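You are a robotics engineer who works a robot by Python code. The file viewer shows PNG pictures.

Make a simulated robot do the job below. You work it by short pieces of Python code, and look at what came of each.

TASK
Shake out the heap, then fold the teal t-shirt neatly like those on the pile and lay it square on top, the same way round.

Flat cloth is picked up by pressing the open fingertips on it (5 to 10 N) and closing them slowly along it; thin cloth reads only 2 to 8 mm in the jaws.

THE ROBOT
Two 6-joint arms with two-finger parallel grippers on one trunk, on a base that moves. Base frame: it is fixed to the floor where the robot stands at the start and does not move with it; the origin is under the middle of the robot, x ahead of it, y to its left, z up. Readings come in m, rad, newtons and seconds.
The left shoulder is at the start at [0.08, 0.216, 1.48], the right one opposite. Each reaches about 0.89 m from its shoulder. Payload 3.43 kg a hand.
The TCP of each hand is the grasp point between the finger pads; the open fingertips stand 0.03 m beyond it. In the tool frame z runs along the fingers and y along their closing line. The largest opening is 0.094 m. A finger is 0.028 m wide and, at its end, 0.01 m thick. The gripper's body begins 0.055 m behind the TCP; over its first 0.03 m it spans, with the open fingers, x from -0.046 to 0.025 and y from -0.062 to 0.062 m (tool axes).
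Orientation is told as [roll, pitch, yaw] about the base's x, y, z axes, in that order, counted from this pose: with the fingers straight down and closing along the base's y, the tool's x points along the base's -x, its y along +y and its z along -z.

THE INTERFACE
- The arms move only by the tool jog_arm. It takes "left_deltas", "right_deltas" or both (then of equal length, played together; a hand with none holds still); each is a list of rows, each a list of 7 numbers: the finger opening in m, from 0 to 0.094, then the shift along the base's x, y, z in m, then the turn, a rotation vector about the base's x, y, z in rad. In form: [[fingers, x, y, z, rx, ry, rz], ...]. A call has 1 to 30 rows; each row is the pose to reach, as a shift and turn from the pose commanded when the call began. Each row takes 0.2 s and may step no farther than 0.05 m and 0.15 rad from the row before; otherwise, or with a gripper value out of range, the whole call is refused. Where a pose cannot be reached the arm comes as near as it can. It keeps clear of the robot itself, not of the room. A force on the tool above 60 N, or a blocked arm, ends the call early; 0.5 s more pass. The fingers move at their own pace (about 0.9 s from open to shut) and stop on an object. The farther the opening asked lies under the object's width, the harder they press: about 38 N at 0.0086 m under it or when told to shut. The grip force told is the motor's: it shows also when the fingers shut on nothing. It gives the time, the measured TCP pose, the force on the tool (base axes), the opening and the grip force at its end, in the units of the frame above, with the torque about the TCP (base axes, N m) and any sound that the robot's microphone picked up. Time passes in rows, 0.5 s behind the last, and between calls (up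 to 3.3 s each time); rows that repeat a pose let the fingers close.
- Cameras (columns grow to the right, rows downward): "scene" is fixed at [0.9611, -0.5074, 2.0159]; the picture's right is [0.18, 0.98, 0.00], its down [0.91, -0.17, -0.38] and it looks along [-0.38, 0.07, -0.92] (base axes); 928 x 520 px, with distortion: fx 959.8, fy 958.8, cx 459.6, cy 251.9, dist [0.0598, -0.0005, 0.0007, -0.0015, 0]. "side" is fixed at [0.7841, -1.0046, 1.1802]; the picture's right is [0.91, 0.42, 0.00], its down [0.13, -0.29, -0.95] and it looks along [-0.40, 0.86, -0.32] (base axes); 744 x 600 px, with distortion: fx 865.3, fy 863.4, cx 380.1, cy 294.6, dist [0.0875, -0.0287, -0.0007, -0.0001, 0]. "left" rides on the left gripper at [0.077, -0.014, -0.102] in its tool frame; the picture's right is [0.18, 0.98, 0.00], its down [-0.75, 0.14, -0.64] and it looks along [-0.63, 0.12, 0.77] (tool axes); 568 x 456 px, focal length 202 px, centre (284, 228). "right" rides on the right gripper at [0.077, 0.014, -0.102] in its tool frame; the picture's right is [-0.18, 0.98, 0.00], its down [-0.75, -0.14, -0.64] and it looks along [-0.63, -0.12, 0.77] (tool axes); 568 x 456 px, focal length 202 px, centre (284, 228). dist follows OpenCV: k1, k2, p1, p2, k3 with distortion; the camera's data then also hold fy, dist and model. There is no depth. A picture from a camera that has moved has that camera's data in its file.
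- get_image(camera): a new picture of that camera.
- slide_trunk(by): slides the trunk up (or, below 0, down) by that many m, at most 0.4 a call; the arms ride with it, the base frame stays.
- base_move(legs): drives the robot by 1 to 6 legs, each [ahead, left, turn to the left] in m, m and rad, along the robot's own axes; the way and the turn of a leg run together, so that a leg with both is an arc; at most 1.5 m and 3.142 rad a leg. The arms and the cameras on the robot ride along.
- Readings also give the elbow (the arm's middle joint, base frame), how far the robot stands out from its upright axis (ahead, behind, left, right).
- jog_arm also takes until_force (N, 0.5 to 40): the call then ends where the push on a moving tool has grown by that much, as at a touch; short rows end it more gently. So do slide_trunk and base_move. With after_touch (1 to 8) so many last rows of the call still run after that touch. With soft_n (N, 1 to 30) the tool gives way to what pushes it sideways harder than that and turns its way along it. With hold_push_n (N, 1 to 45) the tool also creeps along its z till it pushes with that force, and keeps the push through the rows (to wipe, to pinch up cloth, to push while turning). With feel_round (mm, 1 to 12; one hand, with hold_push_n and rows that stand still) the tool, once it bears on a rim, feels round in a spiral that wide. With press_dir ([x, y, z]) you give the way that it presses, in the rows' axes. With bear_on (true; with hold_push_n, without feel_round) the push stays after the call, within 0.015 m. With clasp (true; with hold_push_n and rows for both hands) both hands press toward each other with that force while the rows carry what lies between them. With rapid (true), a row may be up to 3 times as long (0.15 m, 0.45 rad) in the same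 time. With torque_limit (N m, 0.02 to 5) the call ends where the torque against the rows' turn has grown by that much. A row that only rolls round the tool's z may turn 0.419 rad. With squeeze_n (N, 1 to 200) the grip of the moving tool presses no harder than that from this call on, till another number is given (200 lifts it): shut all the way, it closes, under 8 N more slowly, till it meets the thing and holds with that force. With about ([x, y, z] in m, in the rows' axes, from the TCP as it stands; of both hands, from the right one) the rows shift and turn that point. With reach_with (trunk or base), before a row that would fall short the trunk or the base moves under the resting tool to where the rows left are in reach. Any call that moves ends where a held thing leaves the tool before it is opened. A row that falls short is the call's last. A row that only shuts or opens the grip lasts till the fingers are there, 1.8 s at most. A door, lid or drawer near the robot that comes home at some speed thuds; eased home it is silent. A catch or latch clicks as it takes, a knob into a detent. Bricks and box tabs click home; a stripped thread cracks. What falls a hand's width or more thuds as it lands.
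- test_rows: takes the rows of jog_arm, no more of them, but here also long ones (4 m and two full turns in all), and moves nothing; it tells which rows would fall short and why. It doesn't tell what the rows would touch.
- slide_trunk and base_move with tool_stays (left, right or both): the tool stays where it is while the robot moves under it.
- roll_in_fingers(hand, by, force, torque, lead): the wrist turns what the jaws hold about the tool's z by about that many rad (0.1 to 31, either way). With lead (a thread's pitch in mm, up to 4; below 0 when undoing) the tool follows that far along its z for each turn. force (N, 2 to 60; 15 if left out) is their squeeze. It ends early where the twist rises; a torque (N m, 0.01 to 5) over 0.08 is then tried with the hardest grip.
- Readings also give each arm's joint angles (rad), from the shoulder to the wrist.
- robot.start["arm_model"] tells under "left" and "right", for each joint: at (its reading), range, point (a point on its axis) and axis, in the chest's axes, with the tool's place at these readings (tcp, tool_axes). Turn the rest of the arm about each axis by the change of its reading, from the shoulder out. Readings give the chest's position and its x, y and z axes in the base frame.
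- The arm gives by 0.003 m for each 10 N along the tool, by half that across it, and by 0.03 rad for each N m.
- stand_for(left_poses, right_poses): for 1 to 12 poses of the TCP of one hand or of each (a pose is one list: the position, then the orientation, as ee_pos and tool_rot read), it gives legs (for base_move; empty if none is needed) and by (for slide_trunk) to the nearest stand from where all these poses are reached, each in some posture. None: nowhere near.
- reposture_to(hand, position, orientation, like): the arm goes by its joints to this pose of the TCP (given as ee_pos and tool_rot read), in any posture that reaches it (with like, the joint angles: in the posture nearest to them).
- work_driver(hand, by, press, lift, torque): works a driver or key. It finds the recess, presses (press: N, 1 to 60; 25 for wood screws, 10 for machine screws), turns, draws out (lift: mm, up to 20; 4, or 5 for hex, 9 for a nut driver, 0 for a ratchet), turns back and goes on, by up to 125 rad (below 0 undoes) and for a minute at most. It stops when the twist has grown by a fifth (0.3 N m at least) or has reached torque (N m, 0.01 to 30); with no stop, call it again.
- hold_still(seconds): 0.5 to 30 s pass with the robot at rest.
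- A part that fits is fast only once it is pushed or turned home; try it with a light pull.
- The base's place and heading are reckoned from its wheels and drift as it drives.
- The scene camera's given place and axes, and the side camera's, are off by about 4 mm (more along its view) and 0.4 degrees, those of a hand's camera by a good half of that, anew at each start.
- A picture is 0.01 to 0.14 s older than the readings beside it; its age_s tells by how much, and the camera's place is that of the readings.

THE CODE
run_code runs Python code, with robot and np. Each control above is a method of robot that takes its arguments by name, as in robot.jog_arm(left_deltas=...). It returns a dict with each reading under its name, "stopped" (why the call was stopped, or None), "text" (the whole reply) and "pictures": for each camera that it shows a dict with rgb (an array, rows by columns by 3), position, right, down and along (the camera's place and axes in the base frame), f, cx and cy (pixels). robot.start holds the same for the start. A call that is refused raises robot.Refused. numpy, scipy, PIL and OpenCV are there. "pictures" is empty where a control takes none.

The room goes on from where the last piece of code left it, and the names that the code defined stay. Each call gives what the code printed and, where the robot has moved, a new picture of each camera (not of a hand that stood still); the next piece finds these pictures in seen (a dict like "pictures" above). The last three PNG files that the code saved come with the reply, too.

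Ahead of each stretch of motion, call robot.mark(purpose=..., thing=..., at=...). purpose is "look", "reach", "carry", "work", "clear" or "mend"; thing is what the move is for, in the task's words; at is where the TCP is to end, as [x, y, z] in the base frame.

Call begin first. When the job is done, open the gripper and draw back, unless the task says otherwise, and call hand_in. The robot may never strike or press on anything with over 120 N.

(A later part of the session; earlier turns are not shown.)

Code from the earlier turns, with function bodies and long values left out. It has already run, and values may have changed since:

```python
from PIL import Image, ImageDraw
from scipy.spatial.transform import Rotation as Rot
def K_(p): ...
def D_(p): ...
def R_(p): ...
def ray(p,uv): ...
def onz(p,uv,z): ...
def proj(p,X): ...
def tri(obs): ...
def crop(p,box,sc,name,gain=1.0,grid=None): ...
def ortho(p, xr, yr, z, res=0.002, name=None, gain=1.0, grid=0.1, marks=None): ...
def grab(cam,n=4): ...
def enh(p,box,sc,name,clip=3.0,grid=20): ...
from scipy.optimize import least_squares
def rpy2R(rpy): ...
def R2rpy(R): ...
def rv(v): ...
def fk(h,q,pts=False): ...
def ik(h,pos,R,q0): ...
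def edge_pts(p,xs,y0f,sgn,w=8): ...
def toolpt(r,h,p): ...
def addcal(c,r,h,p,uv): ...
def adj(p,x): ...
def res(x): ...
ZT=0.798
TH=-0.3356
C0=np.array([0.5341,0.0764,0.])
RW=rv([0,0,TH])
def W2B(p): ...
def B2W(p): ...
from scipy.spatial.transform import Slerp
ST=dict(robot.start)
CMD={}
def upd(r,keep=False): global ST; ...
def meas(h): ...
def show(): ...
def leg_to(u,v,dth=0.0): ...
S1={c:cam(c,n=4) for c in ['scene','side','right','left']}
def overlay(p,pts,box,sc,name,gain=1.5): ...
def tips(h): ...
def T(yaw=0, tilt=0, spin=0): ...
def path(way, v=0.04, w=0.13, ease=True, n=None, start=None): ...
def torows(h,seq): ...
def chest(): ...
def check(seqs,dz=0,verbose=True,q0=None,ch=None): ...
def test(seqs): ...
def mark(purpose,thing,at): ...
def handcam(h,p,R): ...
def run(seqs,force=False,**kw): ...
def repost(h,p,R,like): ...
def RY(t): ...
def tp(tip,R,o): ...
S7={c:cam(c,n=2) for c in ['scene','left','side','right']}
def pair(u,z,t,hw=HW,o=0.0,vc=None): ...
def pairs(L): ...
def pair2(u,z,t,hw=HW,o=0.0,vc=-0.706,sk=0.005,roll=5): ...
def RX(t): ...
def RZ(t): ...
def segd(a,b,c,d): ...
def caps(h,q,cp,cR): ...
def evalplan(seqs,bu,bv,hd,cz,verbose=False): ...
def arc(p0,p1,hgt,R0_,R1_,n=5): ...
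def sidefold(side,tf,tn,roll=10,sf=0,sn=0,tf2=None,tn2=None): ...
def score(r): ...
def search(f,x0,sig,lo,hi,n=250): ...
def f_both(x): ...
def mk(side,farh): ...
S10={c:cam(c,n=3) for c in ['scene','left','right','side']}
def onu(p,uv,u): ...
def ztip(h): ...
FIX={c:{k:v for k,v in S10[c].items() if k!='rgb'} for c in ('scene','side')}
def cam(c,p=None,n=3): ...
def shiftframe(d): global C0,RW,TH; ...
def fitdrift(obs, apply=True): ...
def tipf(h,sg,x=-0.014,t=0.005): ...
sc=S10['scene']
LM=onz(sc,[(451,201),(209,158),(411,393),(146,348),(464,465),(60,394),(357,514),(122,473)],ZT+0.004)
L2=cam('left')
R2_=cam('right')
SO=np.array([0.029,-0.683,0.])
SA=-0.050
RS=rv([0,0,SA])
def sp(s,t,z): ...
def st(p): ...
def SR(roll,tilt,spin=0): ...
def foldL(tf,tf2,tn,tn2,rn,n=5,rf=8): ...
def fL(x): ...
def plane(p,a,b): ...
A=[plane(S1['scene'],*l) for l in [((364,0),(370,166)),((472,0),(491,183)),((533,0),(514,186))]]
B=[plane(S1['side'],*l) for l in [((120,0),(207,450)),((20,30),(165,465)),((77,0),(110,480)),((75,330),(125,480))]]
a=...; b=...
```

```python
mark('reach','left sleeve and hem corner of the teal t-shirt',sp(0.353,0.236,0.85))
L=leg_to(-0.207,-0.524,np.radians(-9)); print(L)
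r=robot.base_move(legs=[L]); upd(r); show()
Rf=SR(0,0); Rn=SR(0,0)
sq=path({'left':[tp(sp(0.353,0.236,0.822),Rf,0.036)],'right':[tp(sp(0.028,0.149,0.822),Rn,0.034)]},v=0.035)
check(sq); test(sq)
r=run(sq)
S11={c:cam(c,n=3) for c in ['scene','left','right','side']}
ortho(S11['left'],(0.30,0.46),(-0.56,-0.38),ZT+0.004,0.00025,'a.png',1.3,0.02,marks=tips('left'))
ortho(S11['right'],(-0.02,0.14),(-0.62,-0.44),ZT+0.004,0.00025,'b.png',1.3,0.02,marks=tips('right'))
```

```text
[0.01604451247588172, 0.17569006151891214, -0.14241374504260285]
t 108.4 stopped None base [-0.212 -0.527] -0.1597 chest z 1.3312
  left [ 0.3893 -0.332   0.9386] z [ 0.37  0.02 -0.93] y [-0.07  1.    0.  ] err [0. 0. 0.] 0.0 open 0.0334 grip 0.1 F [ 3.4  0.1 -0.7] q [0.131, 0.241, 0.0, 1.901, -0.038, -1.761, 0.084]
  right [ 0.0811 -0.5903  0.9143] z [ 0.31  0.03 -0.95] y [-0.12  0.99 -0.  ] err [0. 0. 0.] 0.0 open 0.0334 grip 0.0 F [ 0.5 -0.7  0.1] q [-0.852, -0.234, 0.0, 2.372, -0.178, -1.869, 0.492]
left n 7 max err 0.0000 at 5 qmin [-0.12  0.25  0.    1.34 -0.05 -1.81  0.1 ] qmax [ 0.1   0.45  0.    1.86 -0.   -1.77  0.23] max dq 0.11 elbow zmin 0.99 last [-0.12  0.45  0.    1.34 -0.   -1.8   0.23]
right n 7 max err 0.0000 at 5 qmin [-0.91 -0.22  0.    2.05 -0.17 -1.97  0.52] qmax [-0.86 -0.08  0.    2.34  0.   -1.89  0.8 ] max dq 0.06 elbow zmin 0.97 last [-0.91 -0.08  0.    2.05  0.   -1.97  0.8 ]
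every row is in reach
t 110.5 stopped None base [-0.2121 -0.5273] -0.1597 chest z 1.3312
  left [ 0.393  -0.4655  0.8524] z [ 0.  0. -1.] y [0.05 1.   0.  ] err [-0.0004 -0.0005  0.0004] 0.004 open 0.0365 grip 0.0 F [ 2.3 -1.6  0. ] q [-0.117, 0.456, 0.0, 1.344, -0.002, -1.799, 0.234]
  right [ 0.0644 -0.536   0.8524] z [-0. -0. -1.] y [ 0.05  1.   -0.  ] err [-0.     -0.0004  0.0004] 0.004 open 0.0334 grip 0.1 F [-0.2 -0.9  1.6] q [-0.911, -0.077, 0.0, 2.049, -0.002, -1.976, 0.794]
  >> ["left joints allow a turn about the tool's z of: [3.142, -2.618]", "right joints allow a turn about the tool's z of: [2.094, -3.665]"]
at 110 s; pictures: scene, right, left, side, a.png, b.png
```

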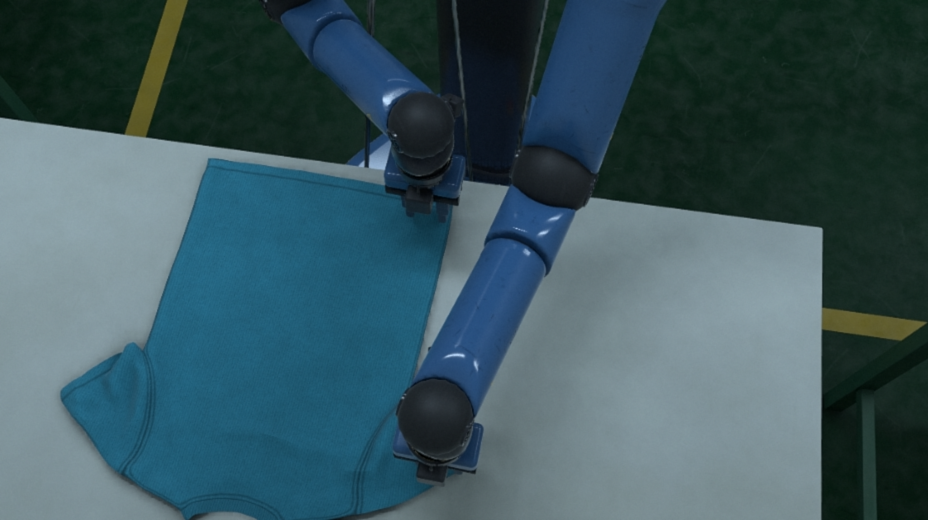

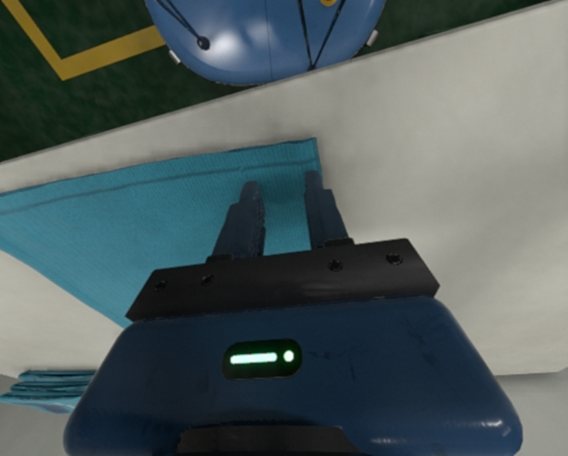

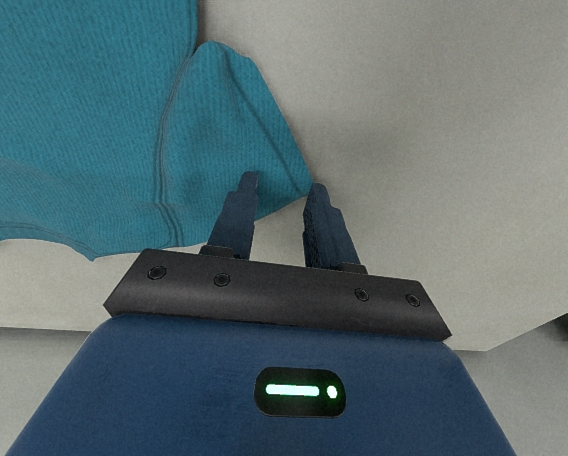

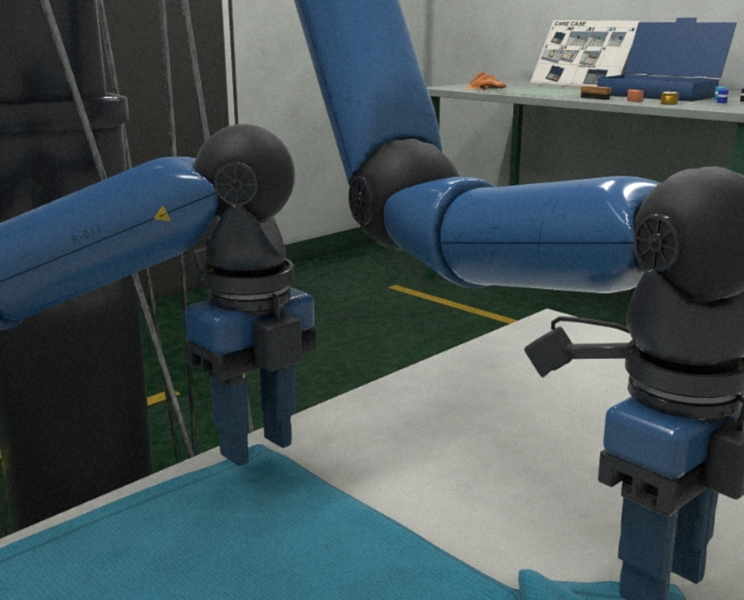

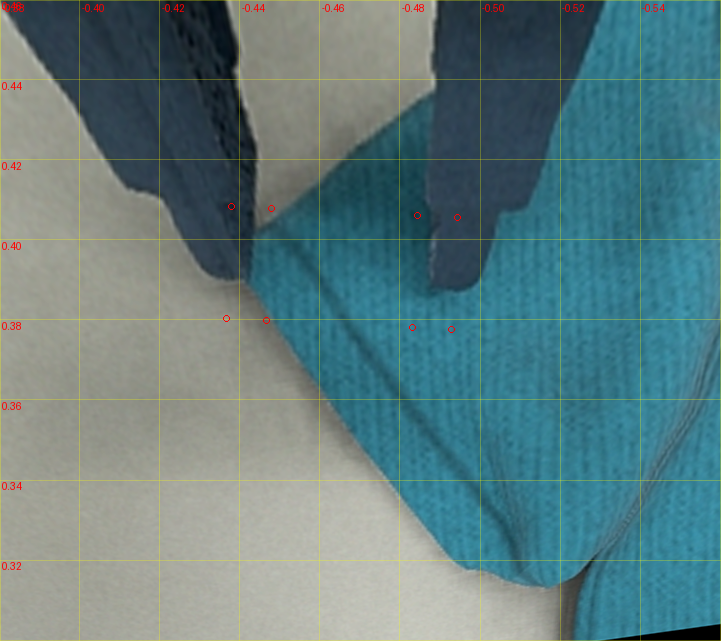

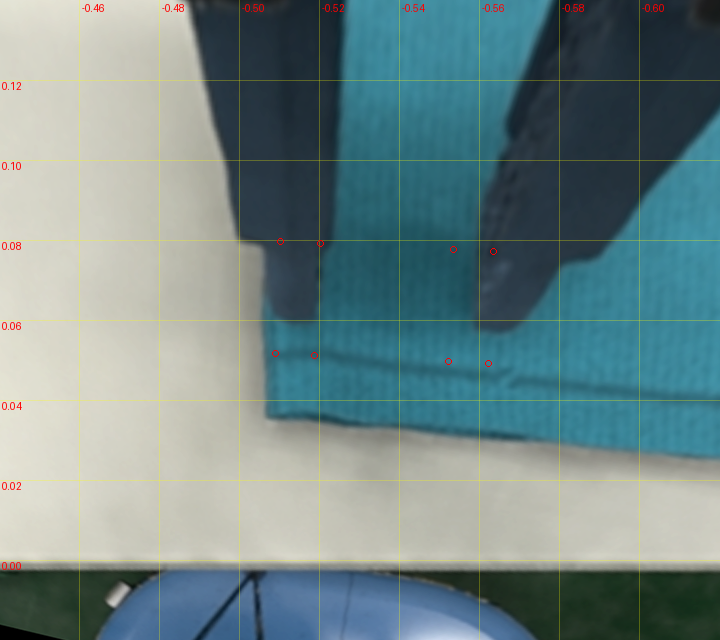

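```python
def pinch(spec,push=6,pre=3,steps=(0.75,0.5,0.25,0.0),**kw):
    # spec: hand -> direction (table frame) in which the hand shifts so that one finger stays put
    sq={}
    for h,d in spec.items():
        p,R,o=CMD[h]; d=np.array(d,float)
        sq[h]=[(p,R,o)]*pre+[(p+d*(o-max(o*f,0.005))/2,R,o*f) for f in steps]
    return run(sq,hold_push_n=push,**kw)
sq=path({'left':[tp(sp(0.354,0.232,0.805),Rf,0.036)],'right':[tp(sp(0.026,0.153,0.805),Rn,0.034)]},v=0.012)
r=run(sq)
nS=RS@np.array([0,1.,0])
r=pinch({'left':-nS,'right':-nS},steps=(0.7,0.4,0.0))
S12={c:cam(c,n=2) for c in ['left','right','side']}
enh(S12['left'],(200,110,380,260),4,'a.png',2.0); enh(S12['right'],(200,110,380,260),4,'b.png',2.0); enh(S12['side'],(150,380,330,520),4,'c.png',2.0)
```

```text
t 112.0 stopped None base [-0.2121 -0.5273] -0.1597 chest z 1.3312
  left [ 0.3935 -0.4702  0.8354] z [-0.  0. -1.] y [0.05 1.   0.  ] err [-0.0006 -0.0012  0.0004] 0.005 open 0.0353 grip 0.1 F [1.3 1.4 0.9] q [-0.126, 0.456, 0.0, 1.288, -0.002, -1.747, 0.241]
  right [ 0.0626 -0.5318  0.8353] z [-0. -0. -1.] y [ 0.05  1.   -0.  ] err [-0.     -0.0003  0.0003] 0.004 open 0.0334 grip 0.0 F [-1.3 -1.4  2.6] q [-0.923, -0.086, 0.0, 2.004, -0.002, -1.92, 0.808]
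  >> ["left joints allow a turn about the tool's z of: [3.142, -2.618]", "right joints allow a turn about the tool's z of: [2.094, -3.665]"]
t 113.7 stopped None base [-0.2121 -0.5273] -0.1597 chest z 1.3313
  left [ 0.3935 -0.4851  0.8328] z [ 0.  0. -1.] y [0.05 1.   0.  ] err [0. 0. 0.] 0.0 open 0.0034 grip 6.6 F [1.8 1.7 5.3] q [-0.155, 0.471, 0.0, 1.255, -0.005, -1.728, 0.272]
  right [ 0.0612 -0.5464  0.833 ] z [ 0.  0. -1.] y [0.05 1.   0.  ] err [0. 0. 0.] 0.0 open 0.0046 grip 6.1 F [-0.4  1.2  4.2] q [-0.892, -0.119, 0.0, 2.028, -0.002, -1.906, 0.777]
  >> ["left joints allow a turn about the tool's z of: [3.142, -2.618]", "right joints allow a turn about the tool's z of: [2.094, -3.665]"]
at 114 s; pictures: scene, right, left, side, a.png, b.png, c.png
```

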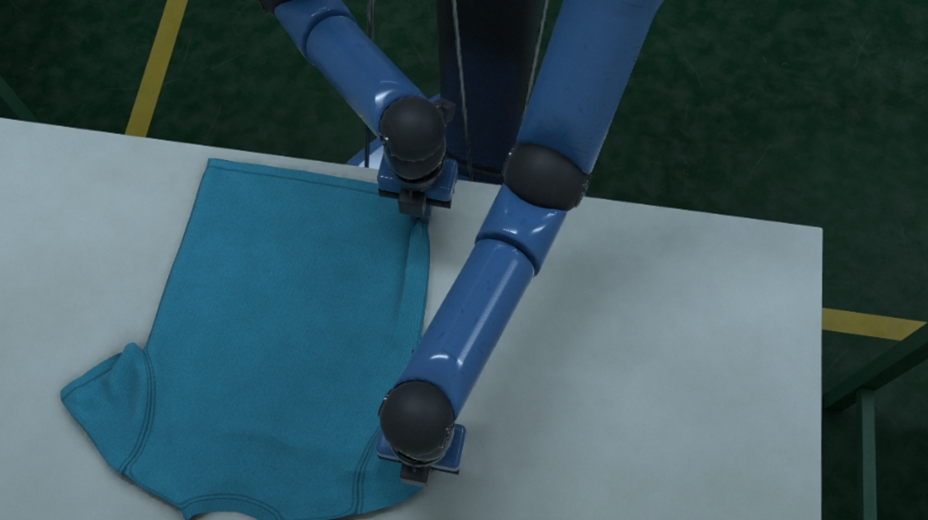

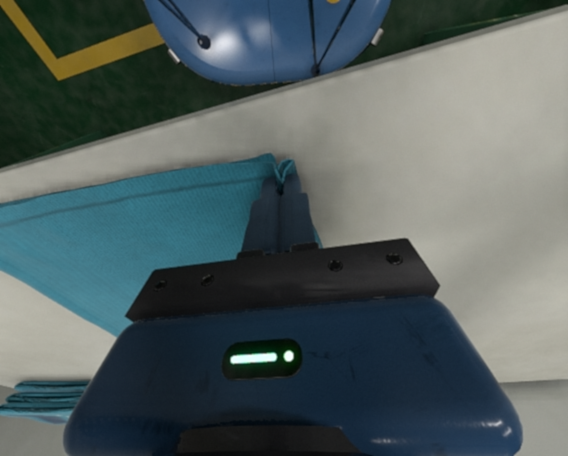

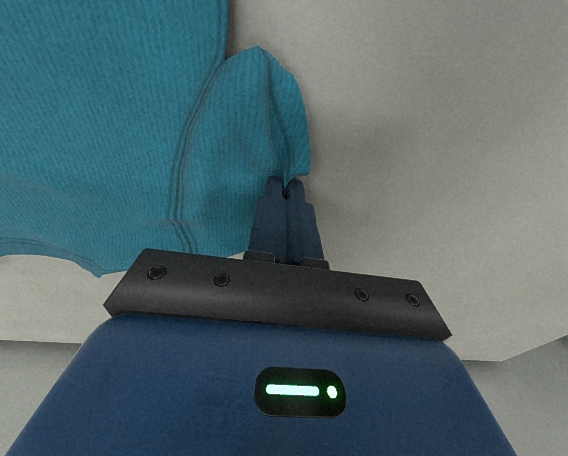

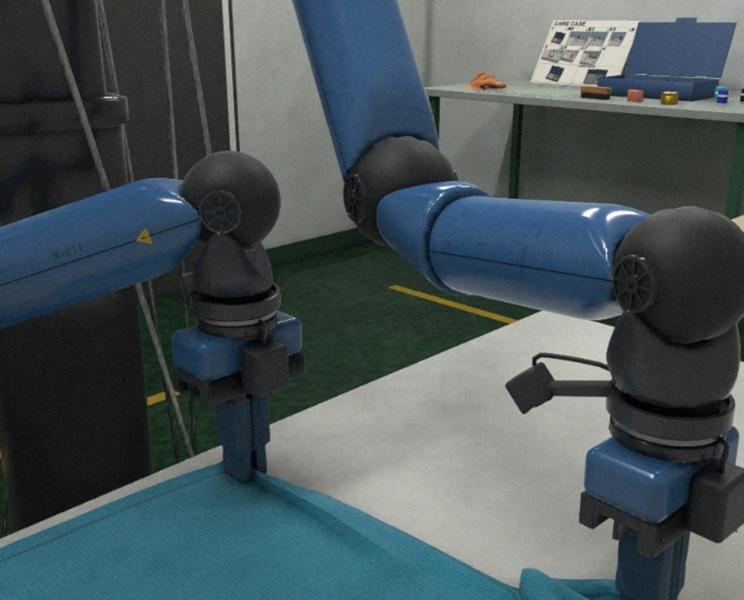

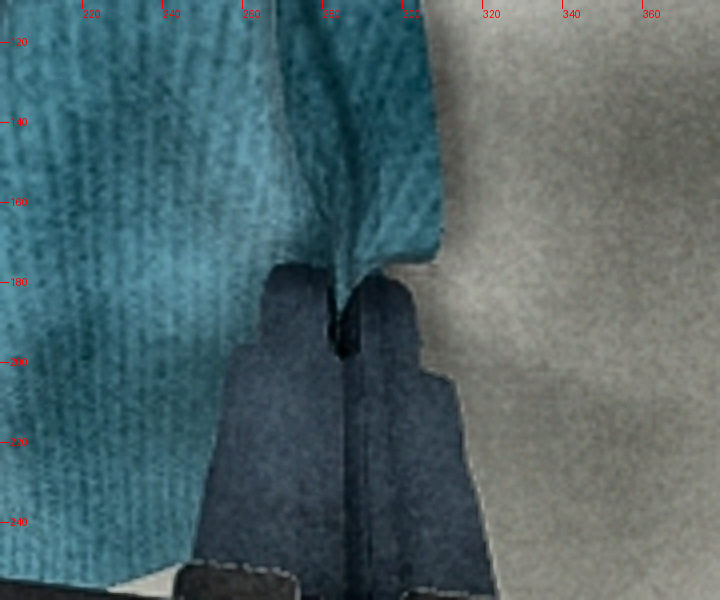

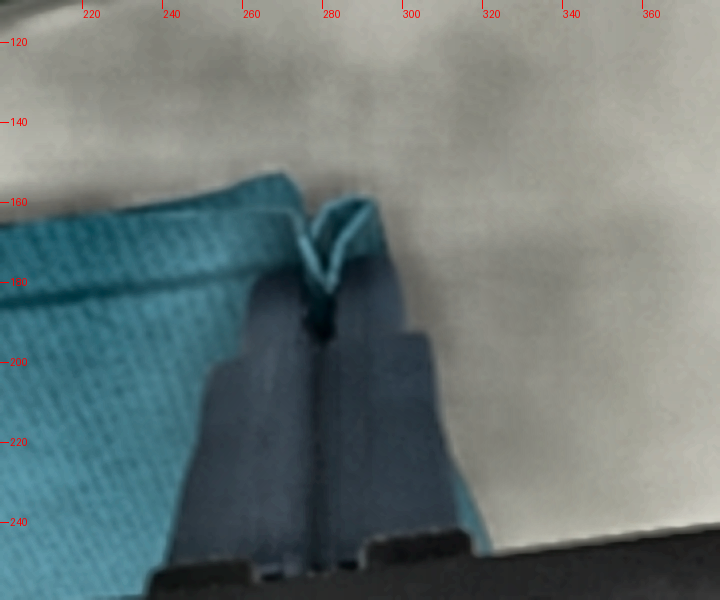

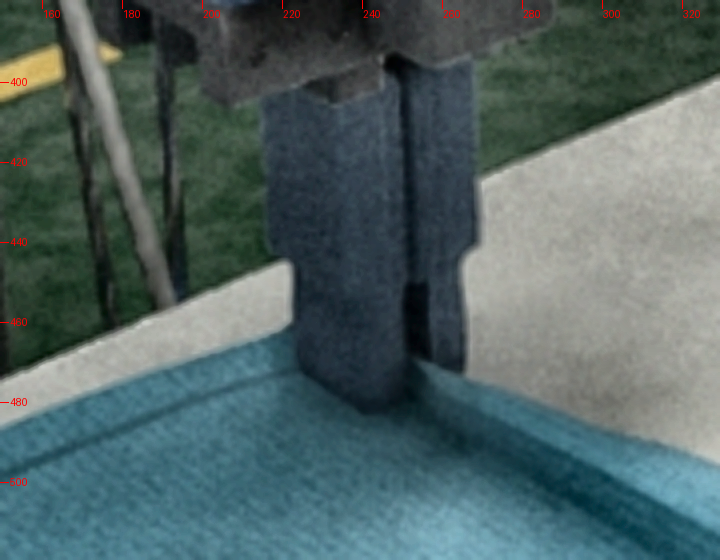

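```python
def tipof(h): return CMD[h][0]+0.03*CMD[h][1][:,2]
def arcrows(h,p1,hgt,R1,n=12,rpow=1.0):
    p0=tipof(h); S=Slerp([0,1],Rot.from_matrix([CMD[h][1],R1])); out=[]
    for i in range(1,n+1):
        x=i/n; s=0.6*x+0.4*(3*x*x-2*x**3); a=np.pi*s
        p=p0+(np.array(p1)-p0)*(1-np.cos(a))/2+[0,0,hgt*np.sin(a)]; out.append(tp(p,S(s**rpow).as_matrix(),0.0))
    return out
print(st(tipof('left')),st(tipof('right')))
sq={'left':arcrows('left',sp(0.354,-0.010,0.815),0.098,SR(8,10),13),'right':arcrows('right',sp(0.026,0.068,0.817),0.034,SR(40,0),13)}
sq={h:[(CMD[h][0],CMD[h][1],0.0)]+sq[h] for h in sq}
check(sq); test(sq)
mark('work','teal t-shirt: fold the left side in',sq['left'][-1][0])
r=run(sq)
S13={c:cam(c,n=2) for c in ['scene','left','right','side']}
def sortho(p,sr,tr,z,res,name,gain=1.5,grid=0.05,lines=(0.096,-0.096)):
    q=dict(p); q['position']=st(p['position'])
    for k in ('right','down','along'): q[k]=np.array(p[k])@RS
    ortho(q,sr,tr,z,res,name,gain,grid); I=Image.open(name); d=ImageDraw.Draw(I,'RGBA')
    for t in lines: c=(tr[1]-t)/res; d.line([(c,0),(c,I.height)],fill=(255,0,0,130))
    I.save(name)
sortho(S13['scene'],(-0.04,0.5),(-0.3,0.3),ZT+0.008,0.0007,'a.png')
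sortho(S13['left'],(0.1,0.52),(-0.15,0.2),ZT+0.008,0.0006,'b.png',1.3)
sortho(S13['right'],(-0.03,0.25),(-0.05,0.2),ZT+0.008,0.0005,'c.png',1.3)
```

```text
[0.3542 0.216  0.8028] [0.0254 0.1381 0.803 ]
left n 14 max err 0.0000 at 9 qmin [-0.6   0.47  0.    0.64 -0.22 -1.93  0.27] qmax [-0.15  0.83  0.    1.42 -0.   -1.43  0.73] max dq 0.12 elbow zmin 1.03 last [-0.6   0.83  0.    0.64 -0.22 -1.43  0.73]
right n 14 max err 0.0000 at 8 qmin [-0.89 -0.38  0.    2.03 -0.   -1.91  0.09] qmax [-0.08 -0.12  0.    2.27  0.71 -1.72  0.78] max dq 0.1 elbow zmin 0.97 last [-0.08 -0.38  0.    2.12  0.71 -1.72  0.09]
every row is in reach
t 117.6 stopped None base [-0.2121 -0.5273] -0.1597 chest z 1.3312
  left [ 0.3764 -0.7146  0.8415] z [ 0.18  0.12 -0.98] y [0.06 0.99 0.13] err [-0.0003 -0.0001 -0.0028] 0.009 open 0.003 grip 6.6 F [ 3.3 -0.2  0.9] q [-0.595, 0.82, 0.0, 0.646, -0.215, -1.424, 0.719]
  right [ 0.0579 -0.6356  0.8387] z [ 0.03  0.64 -0.77] y [0.04 0.77 0.64] err [ 0.0005  0.0001 -0.0013] 0.006 open 0.0046 grip 5.4 F [-0.5  0.5  1.4] q [-0.089, -0.379, 0.0, 2.115, 0.702, -1.714, 0.086]
  >> ["left joints allow a turn about the tool's z of: [3.665, -2.269]", "right joints allow a turn about the tool's z of: [2.793, -2.967]"]
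at 118 s; pictures: scene, right, left, side, a.png, b.png, c.png
```

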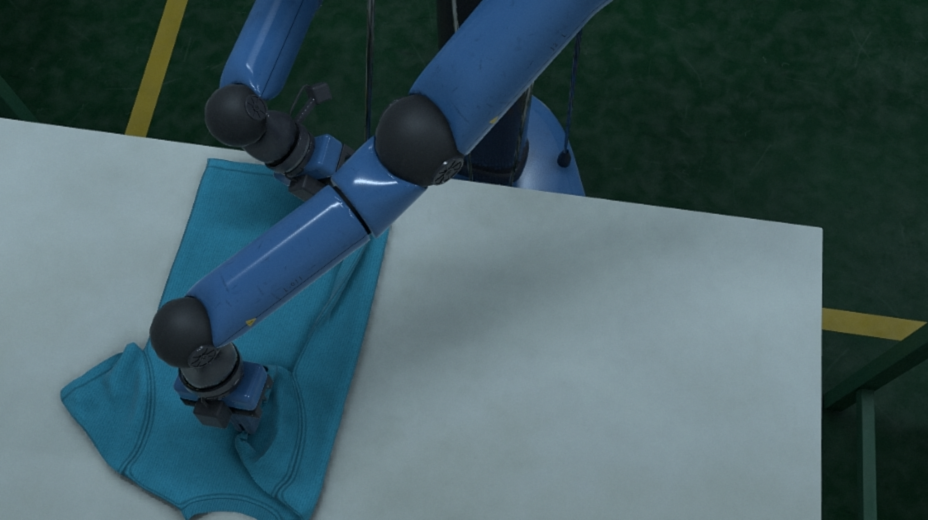

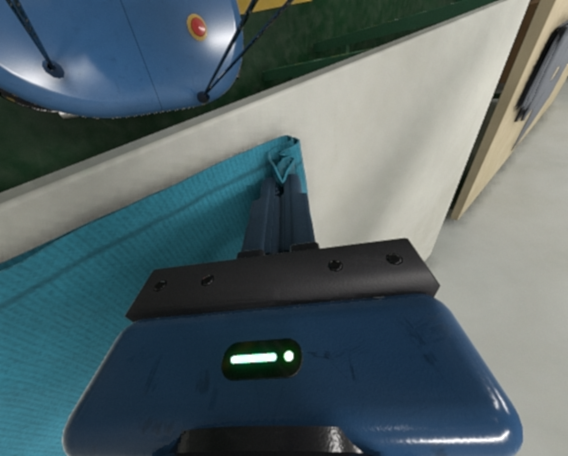

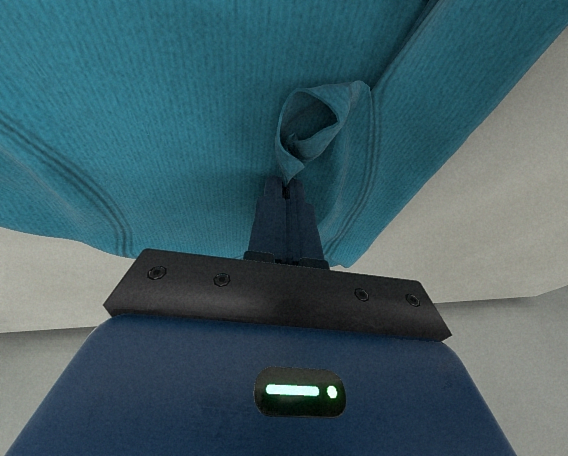

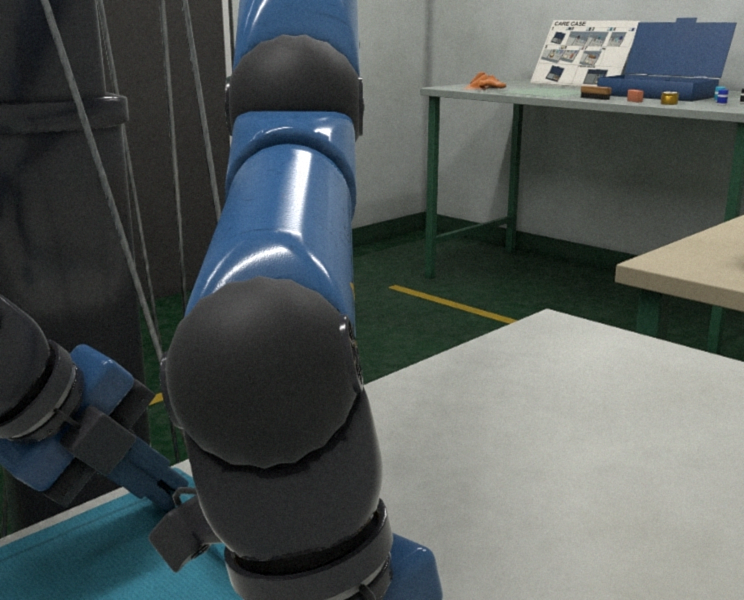

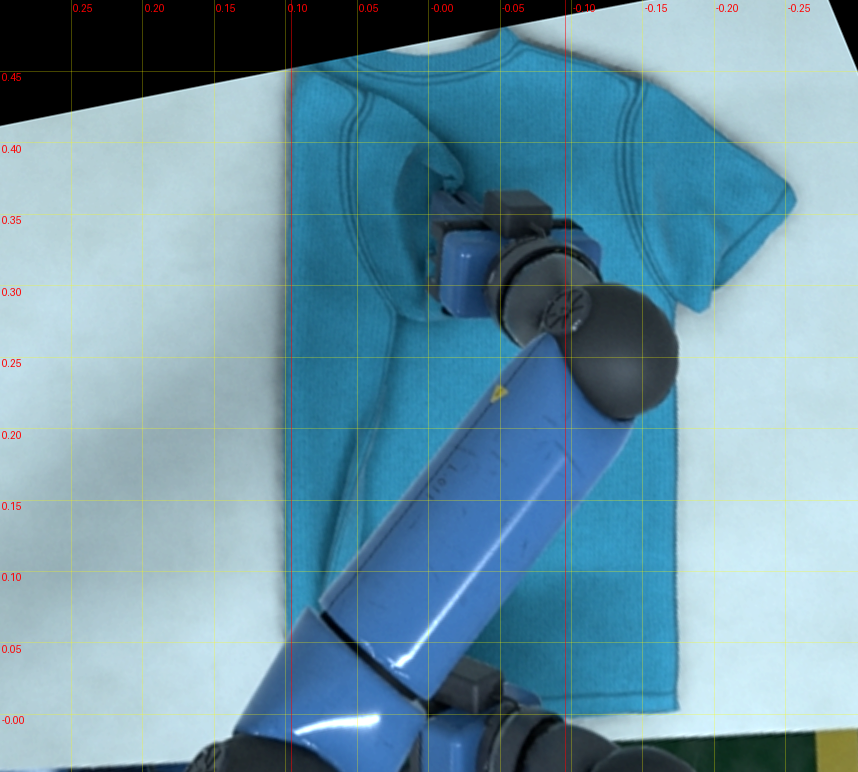

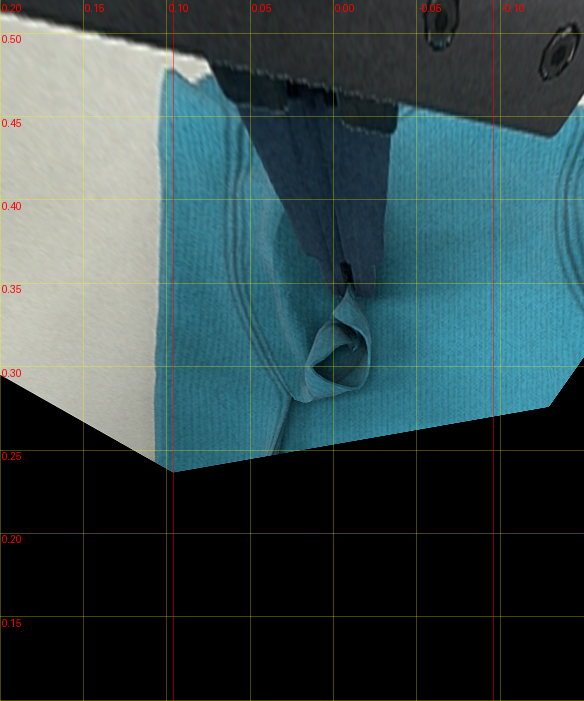

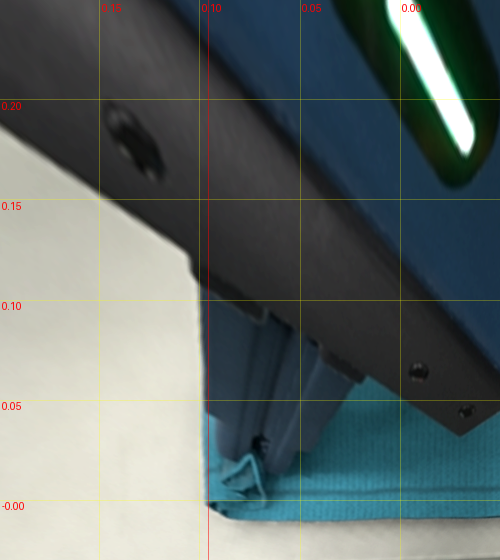

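```python
def foldR(tf,tf2,tn,tn2,rn,n=5,rf=8):
    far=arc(sp(0.362,-0.222,.803),sp(0.362,0.012,.818),0.10,SR(0,tf),SR(-rf,tf2),n)
    near=arc(sp(0.028,-0.15,.803),sp(0.028,-0.064,.816),0.035,SR(0,tn),SR(-rn,tn2),n)
    return far,near
def fR(x):
    far,near=foldR(*x[4:9]); r=evalplan({'left':far,'right':near},*x[:4]); return min(score(r),0.03)-0.0004*(abs(x[4])+abs(x[6]))-0.0002*abs(x[5]-x[4])+0.0002*x[8],[r]
for x0 in ([-0.22,-0.585,-32,1.331,22,15,8,8,20],[-0.21,-0.62,-40,1.30,15,15,8,8,20]):
    print(search(fR,x0,[.02,.03,6,.02,4,4,4,4,6],[-.4,-.9,-90,1.2,0,0,-5,-5,10],[-.195,-.1,0,1.4,30,30,30,30,40],300))
sq=path({'left':[tp(sp(0.354,-0.016,0.816),SR(5,10),0.022),tp(sp(0.354,-0.06,0.817),SR(-8,12),0.026),tp(sp(0.35,-0.085,0.87),SR(-10,16),0.036)],
         'right':[tp(sp(0.026,0.063,0.820),SR(40,0),0.018),tp(sp(0.026,0.020,0.821),SR(35,0),0.022),tp(sp(0.035,-0.01,0.86),SR(15,10),0.034)]},v=0.014)
sq={'left':[tp(sp(0.354,-0.013,0.815),SR(8,10),0.0),tp(sp(0.354,-0.013,0.815),SR(8,10),0.02)]+[(p,R,max(o,0.02)) for p,R,o in sq['left'][1:]],
    'right':[tp(sp(0.026,0.065,0.819),SR(40,0),0.0),tp(sp(0.026,0.065,0.819),SR(40,0),0.017)]+[(p,R,max(o,0.017)) for p,R,o in sq['right'][1:]]}
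check(sq); test(sq)
mark('clear','teal t-shirt',sq['left'][-1][0])
r=run(sq)
S14={c:cam(c,n=2) for c in ['scene','left','right','side']}
sortho(S14['scene'],(-0.04,0.5),(-0.3,0.3),ZT+0.008,0.0007,'a.png')
```

```text
(array([ -0.195,  -0.506, -51.159,   1.34 ,   4.055,   3.276,   0.069,   8.209,  20.064]), np.float64(0.032), [[0.0, 0.06, 0.092, 0.034, 0.067]])
(array([ -0.195,  -0.505, -47.947,   1.319,   8.363,  10.965,   0.052,  17.57 ,  24.709]), np.float64(0.031), [[0.0, 0.08, 0.101, 0.03, 0.057]])
left n 10 max err 0.0000 at 0 qmin [-0.63  0.71  0.    0.62 -0.22 -1.42  0.72] qmax [-0.59  0.84  0.    1.   -0.03 -1.29  0.77] max dq 0.13 elbow zmin 1.08 last [-0.63  0.71  0.    1.   -0.07 -1.4   0.77]
right n 10 max err 0.0000 at 9 qmin [-0.15 -0.43  0.    2.12  0.26 -1.85 -0.01] qmax [ 0.06 -0.37  0.    2.42  0.71 -1.73  0.14] max dq 0.09 elbow zmin 0.98 last [-0.15 -0.43  0.    2.42  0.26 -1.8   0.14]
every row is in reach
t 124.9 stopped None base [-0.2121 -0.5273] -0.1597 chest z 1.3312
  left [ 0.3658 -0.7806  0.8956] z [ 0.27 -0.19 -0.95] y [ 0.06  0.98 -0.18] err [-0.0005 -0.0007 -0.0028] 0.007 open 0.0353 grip 0.1 F [2.8 1.6 0.4] q [-0.634, 0.71, 0.0, 1.004, -0.063, -1.389, 0.766]
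  right [ 0.0583 -0.7028  0.8871] z [ 0.18  0.24 -0.95] y [0.05 0.97 0.26] err [ 0.0004 -0.0006 -0.0014] 0.005 open 0.0346 grip 0.1 F [-2.7 -0.7 -1. ] q [-0.152, -0.428, 0.0, 2.421, 0.255, -1.799, 0.143]
  >> ["left joints allow a turn about the tool's z of: [3.665, -2.094]", "right joints allow a turn about the tool's z of: [2.793, -3.142]"]
at 125 s; pictures: scene, right, left, side, a.png
```

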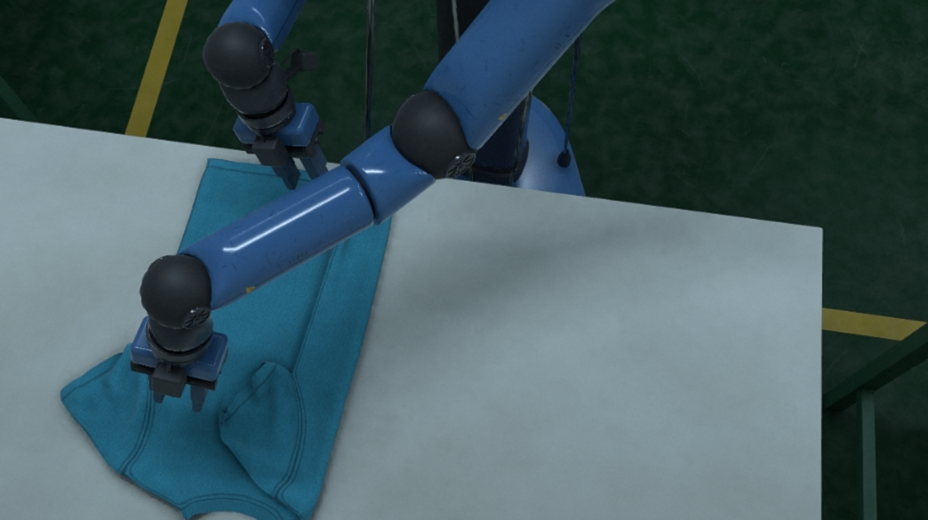

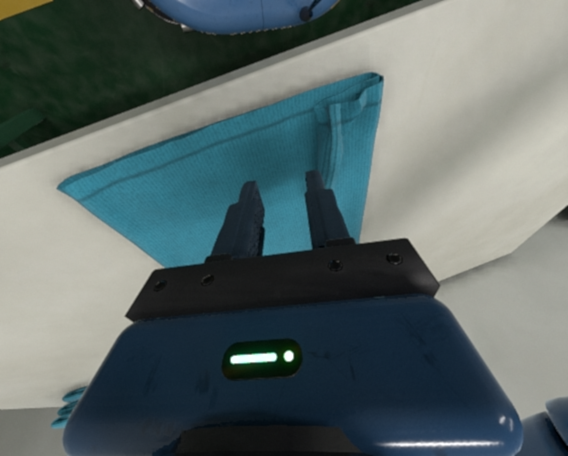

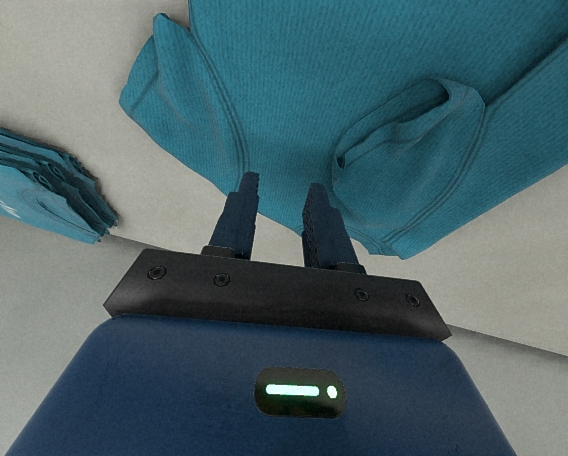

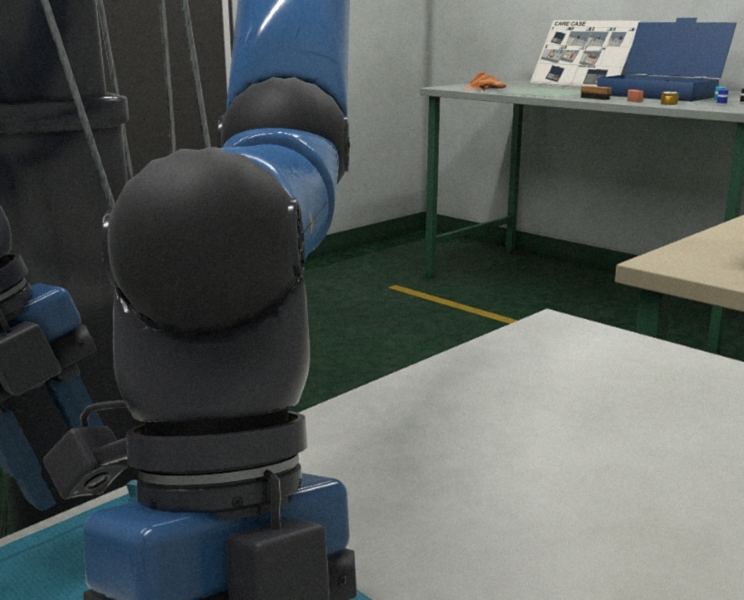

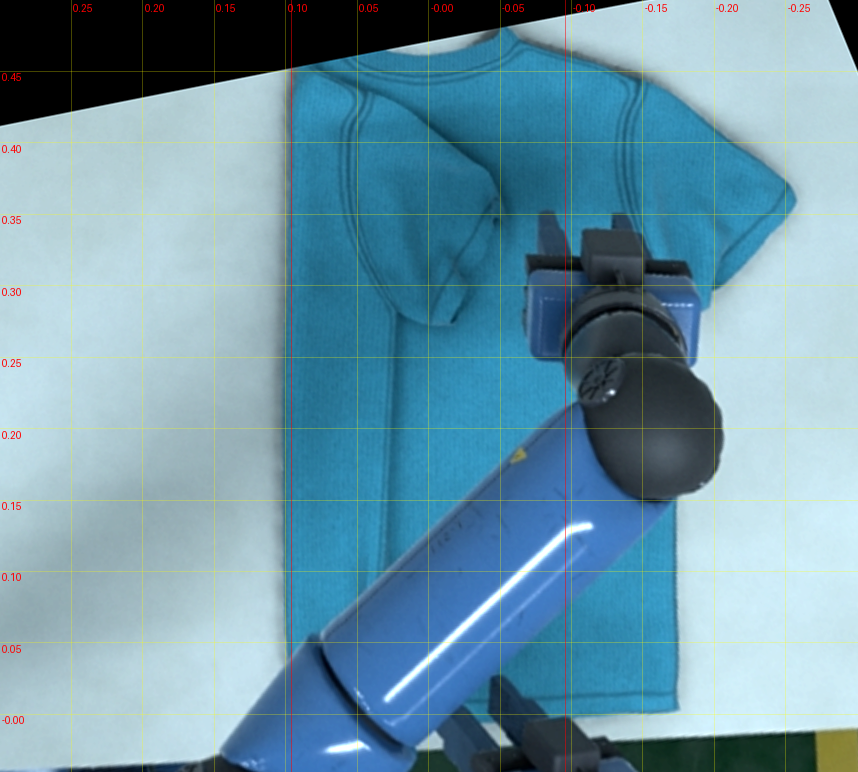

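```python
enh(S14['left'],(310,50,520,270),4,'a.png',2.0); enh(S14['right'],(280,55,400,200),6,'b.png',2.0); enh(S14['scene'],(200,340,340,520),5,'c.png',3.0,10)
```

```text
at 125 s; pictures: a.png, b.png, c.png
```

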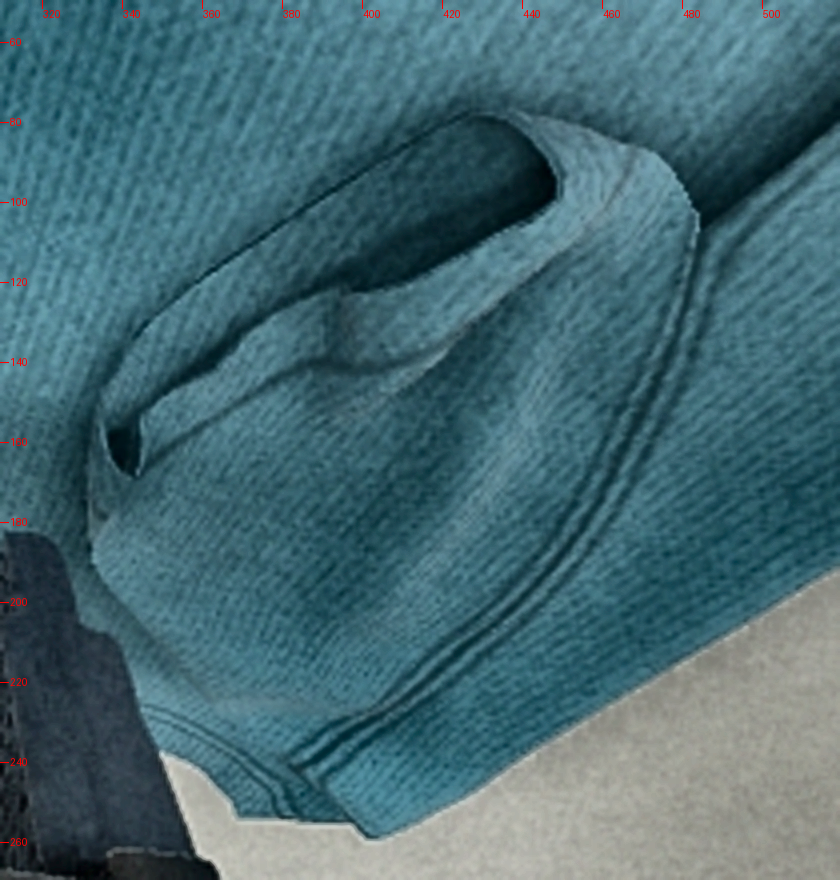

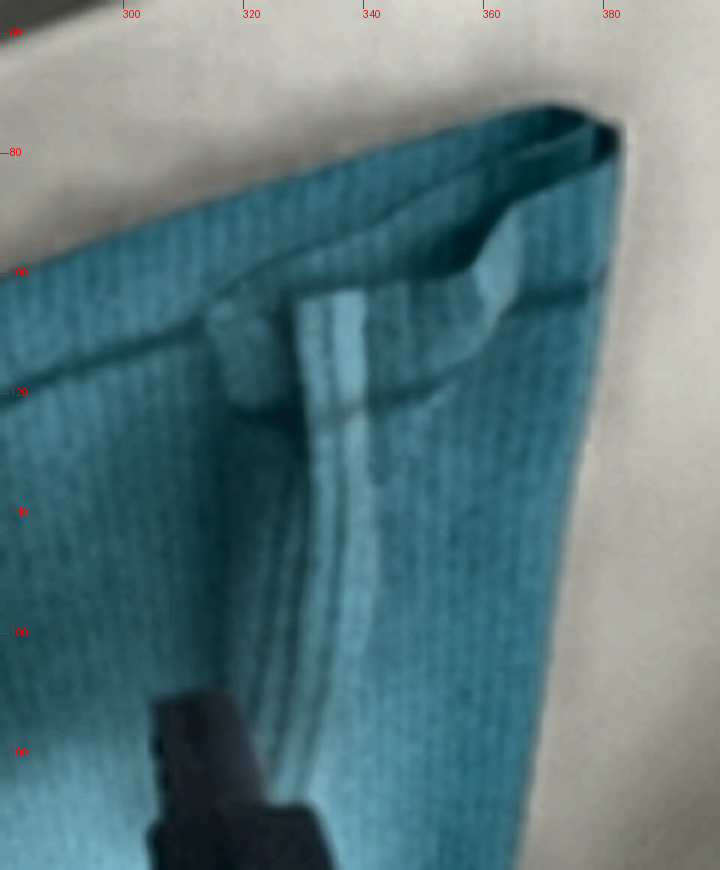

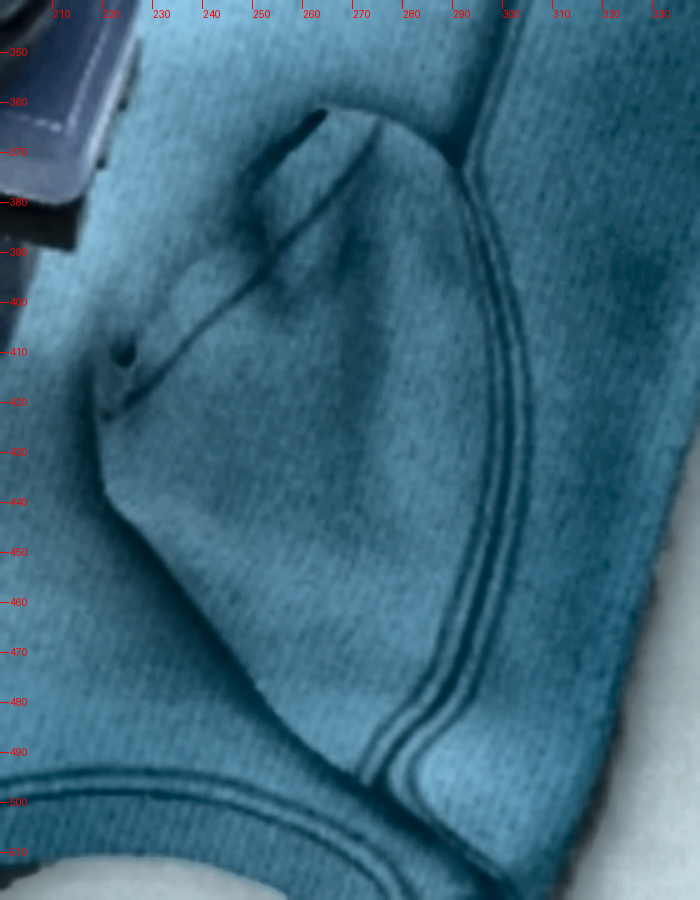

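```python
for tf in (4,8,10):
    far,near=foldR(tf,8,0,12,22); print(tf,evalplan({'left':far,'right':near},-0.205,-0.52,-49,1.331))
mark('reach','right sleeve and hem corner of the teal t-shirt',sp(0.362,-0.228,0.85))
L=leg_to(-0.205,-0.52,np.radians(-49)); print(L)
r=robot.base_move(legs=[L],tool_stays='both'); upd(r); show()
```

```text
4 (0.0, np.float64(0.07), np.float64(0.083), np.float64(0.028), np.float64(0.063))
8 (0.0, np.float64(0.09), np.float64(0.083), np.float64(0.028), np.float64(0.063))
10 (0.0, np.float64(0.09), np.float64(0.083), np.float64(0.028), np.float64(0.063))
[0.0027344428591750233, 0.010005527009975833, -0.6955454458403346]
t 130.9 stopped None base [-0.2075 -0.5179] -0.8347 chest z 1.3312
  left [ 0.3733 -0.7641  0.8961] z [ 0.27 -0.18 -0.95] y [ 0.03  0.98 -0.18] err [0. 0. 0.] 0.0 open 0.0353 grip 0.0 F [ 1.3 -2.2  1.4] q [0.065, 0.248, 0.0, 1.761, -0.063, -1.684, 0.749]
  right [ 0.0631 -0.6947  0.8872] z [ 0.18  0.25 -0.95] y [0.03 0.97 0.26] err [0. 0. 0.] 0.0 open 0.0346 grip 0.0 F [-0.5 -1.8  0.3] q [-0.761, 0.002, 0.0, 2.049, 0.274, -1.871, 0.084]
at 131 s; pictures: scene, right, left, side
```

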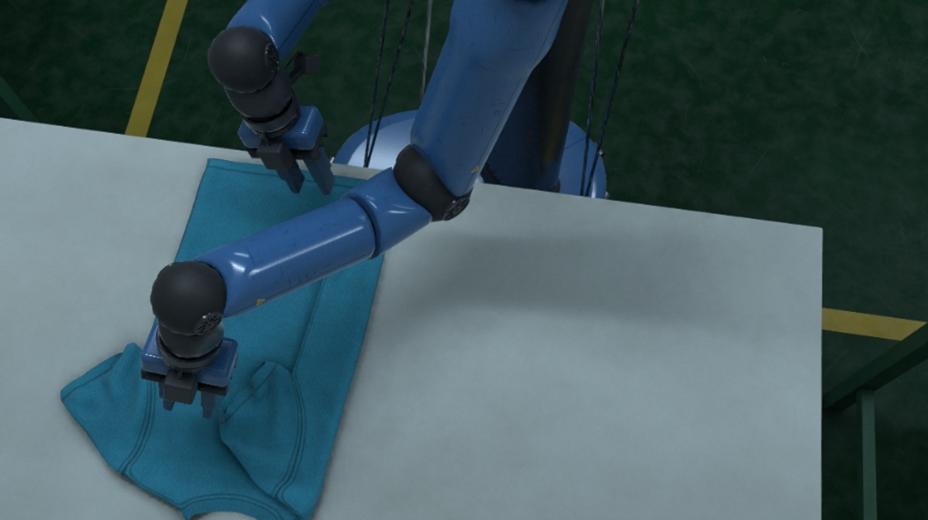

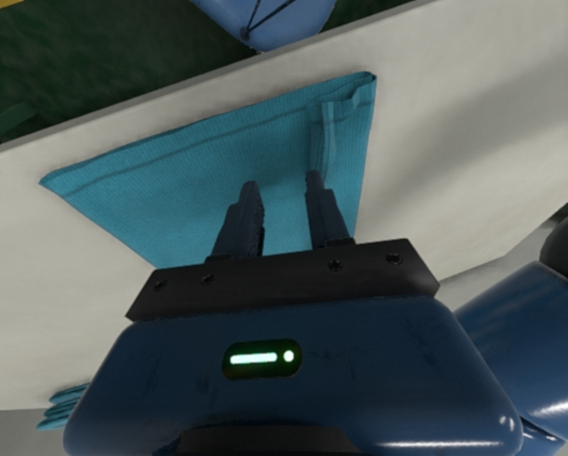

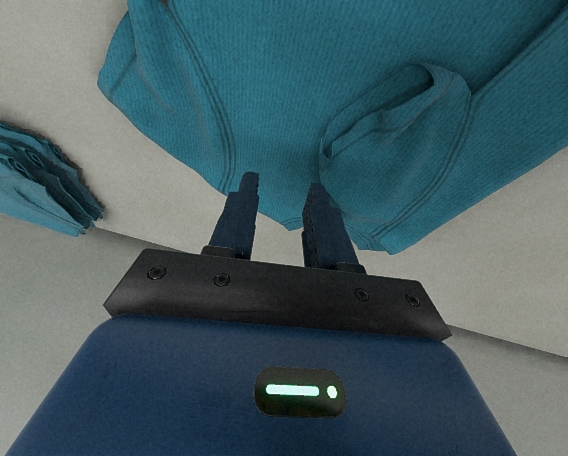

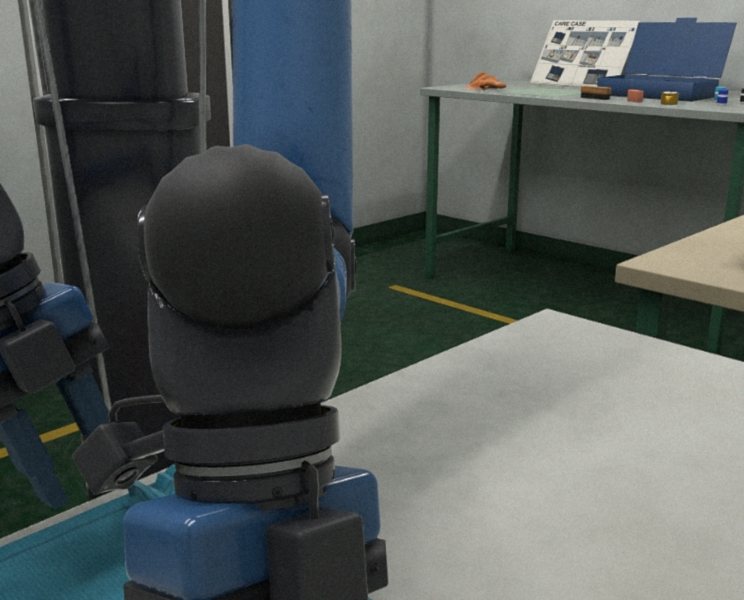

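```python
Rf=SR(0,4); Rn=SR(0,0)
sq=path({'left':[tp(sp(0.358,-0.18,0.862),SR(-3,8),0.036),tp(sp(0.362,-0.227,0.826),Rf,0.036)],'right':[tp(sp(0.03,-0.11,0.85),SR(4,4),0.034),tp(sp(0.027,-0.153,0.822),Rn,0.034)]},v=0.035)
check(sq); test(sq)
r=run(sq)
S15={c:cam(c,n=3) for c in ['scene','left','right']}
ortho(S15['left'],(0.29,0.47),(-1.0,-0.82),ZT+0.006,0.00025,'a.png',1.3,0.02,marks=tips('left'))
ortho(S15['right'],(-0.02,0.12),(-0.92,-0.74),ZT+0.004,0.00025,'b.png',1.3,0.02,marks=tips('right'))
overlay(S15['scene'],tips('right')+tips('left'),(20,100,280,420),3,'c.png',1.8)
```

```text
left n 7 max err 0.0000 at 2 qmin [-0.12  0.3   0.    0.67 -0.08 -1.71  0.77] qmax [ 0.03  0.84  0.    1.69 -0.06 -1.46  0.91] max dq 0.23 elbow zmin 1.00 last [-0.12  0.84  0.    0.67 -0.06 -1.46  0.91]
right n 7 max err 0.0000 at 0 qmin [-0.73  0.01  0.    1.87  0.   -1.99 -0.26] qmax [-0.52  0.08  0.    2.05  0.25 -1.9   0.04] max dq 0.07 elbow zmin 0.97 last [-0.52  0.08  0.    1.87  0.   -1.95 -0.26]
every row is in reach
t 132.8 stopped None base [-0.2075 -0.5179] -0.8347 chest z 1.3312
  left [ 0.3769 -0.928   0.856 ] z [ 0.07 -0.01 -1.  ] y [ 0.05  1.   -0.  ] err [-0.0002 -0.0003  0.0001] 0.004 open 0.0353 grip 0.0 F [ 1.  -0.3  2.3] q [-0.12, 0.834, 0.0, 0.681, -0.052, -1.468, 0.908]
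  right [ 0.048  -0.8374  0.8518] z [-0.  0. -1.] y [0.05 1.   0.  ] err [-0.0003 -0.0003 -0.0002] 0.004 open 0.0346 grip 0.0 F [-1.5  0.3  1. ] q [-0.518, 0.086, 0.0, 1.868, -0.002, -1.955, -0.262]
  >> ["left joints allow a turn about the tool's z of: [3.84, -2.094]", "right joints allow a turn about the tool's z of: [3.142, -2.618]"]
at 133 s; pictures: scene, right, left, side, a.png, b.png, c.png
```

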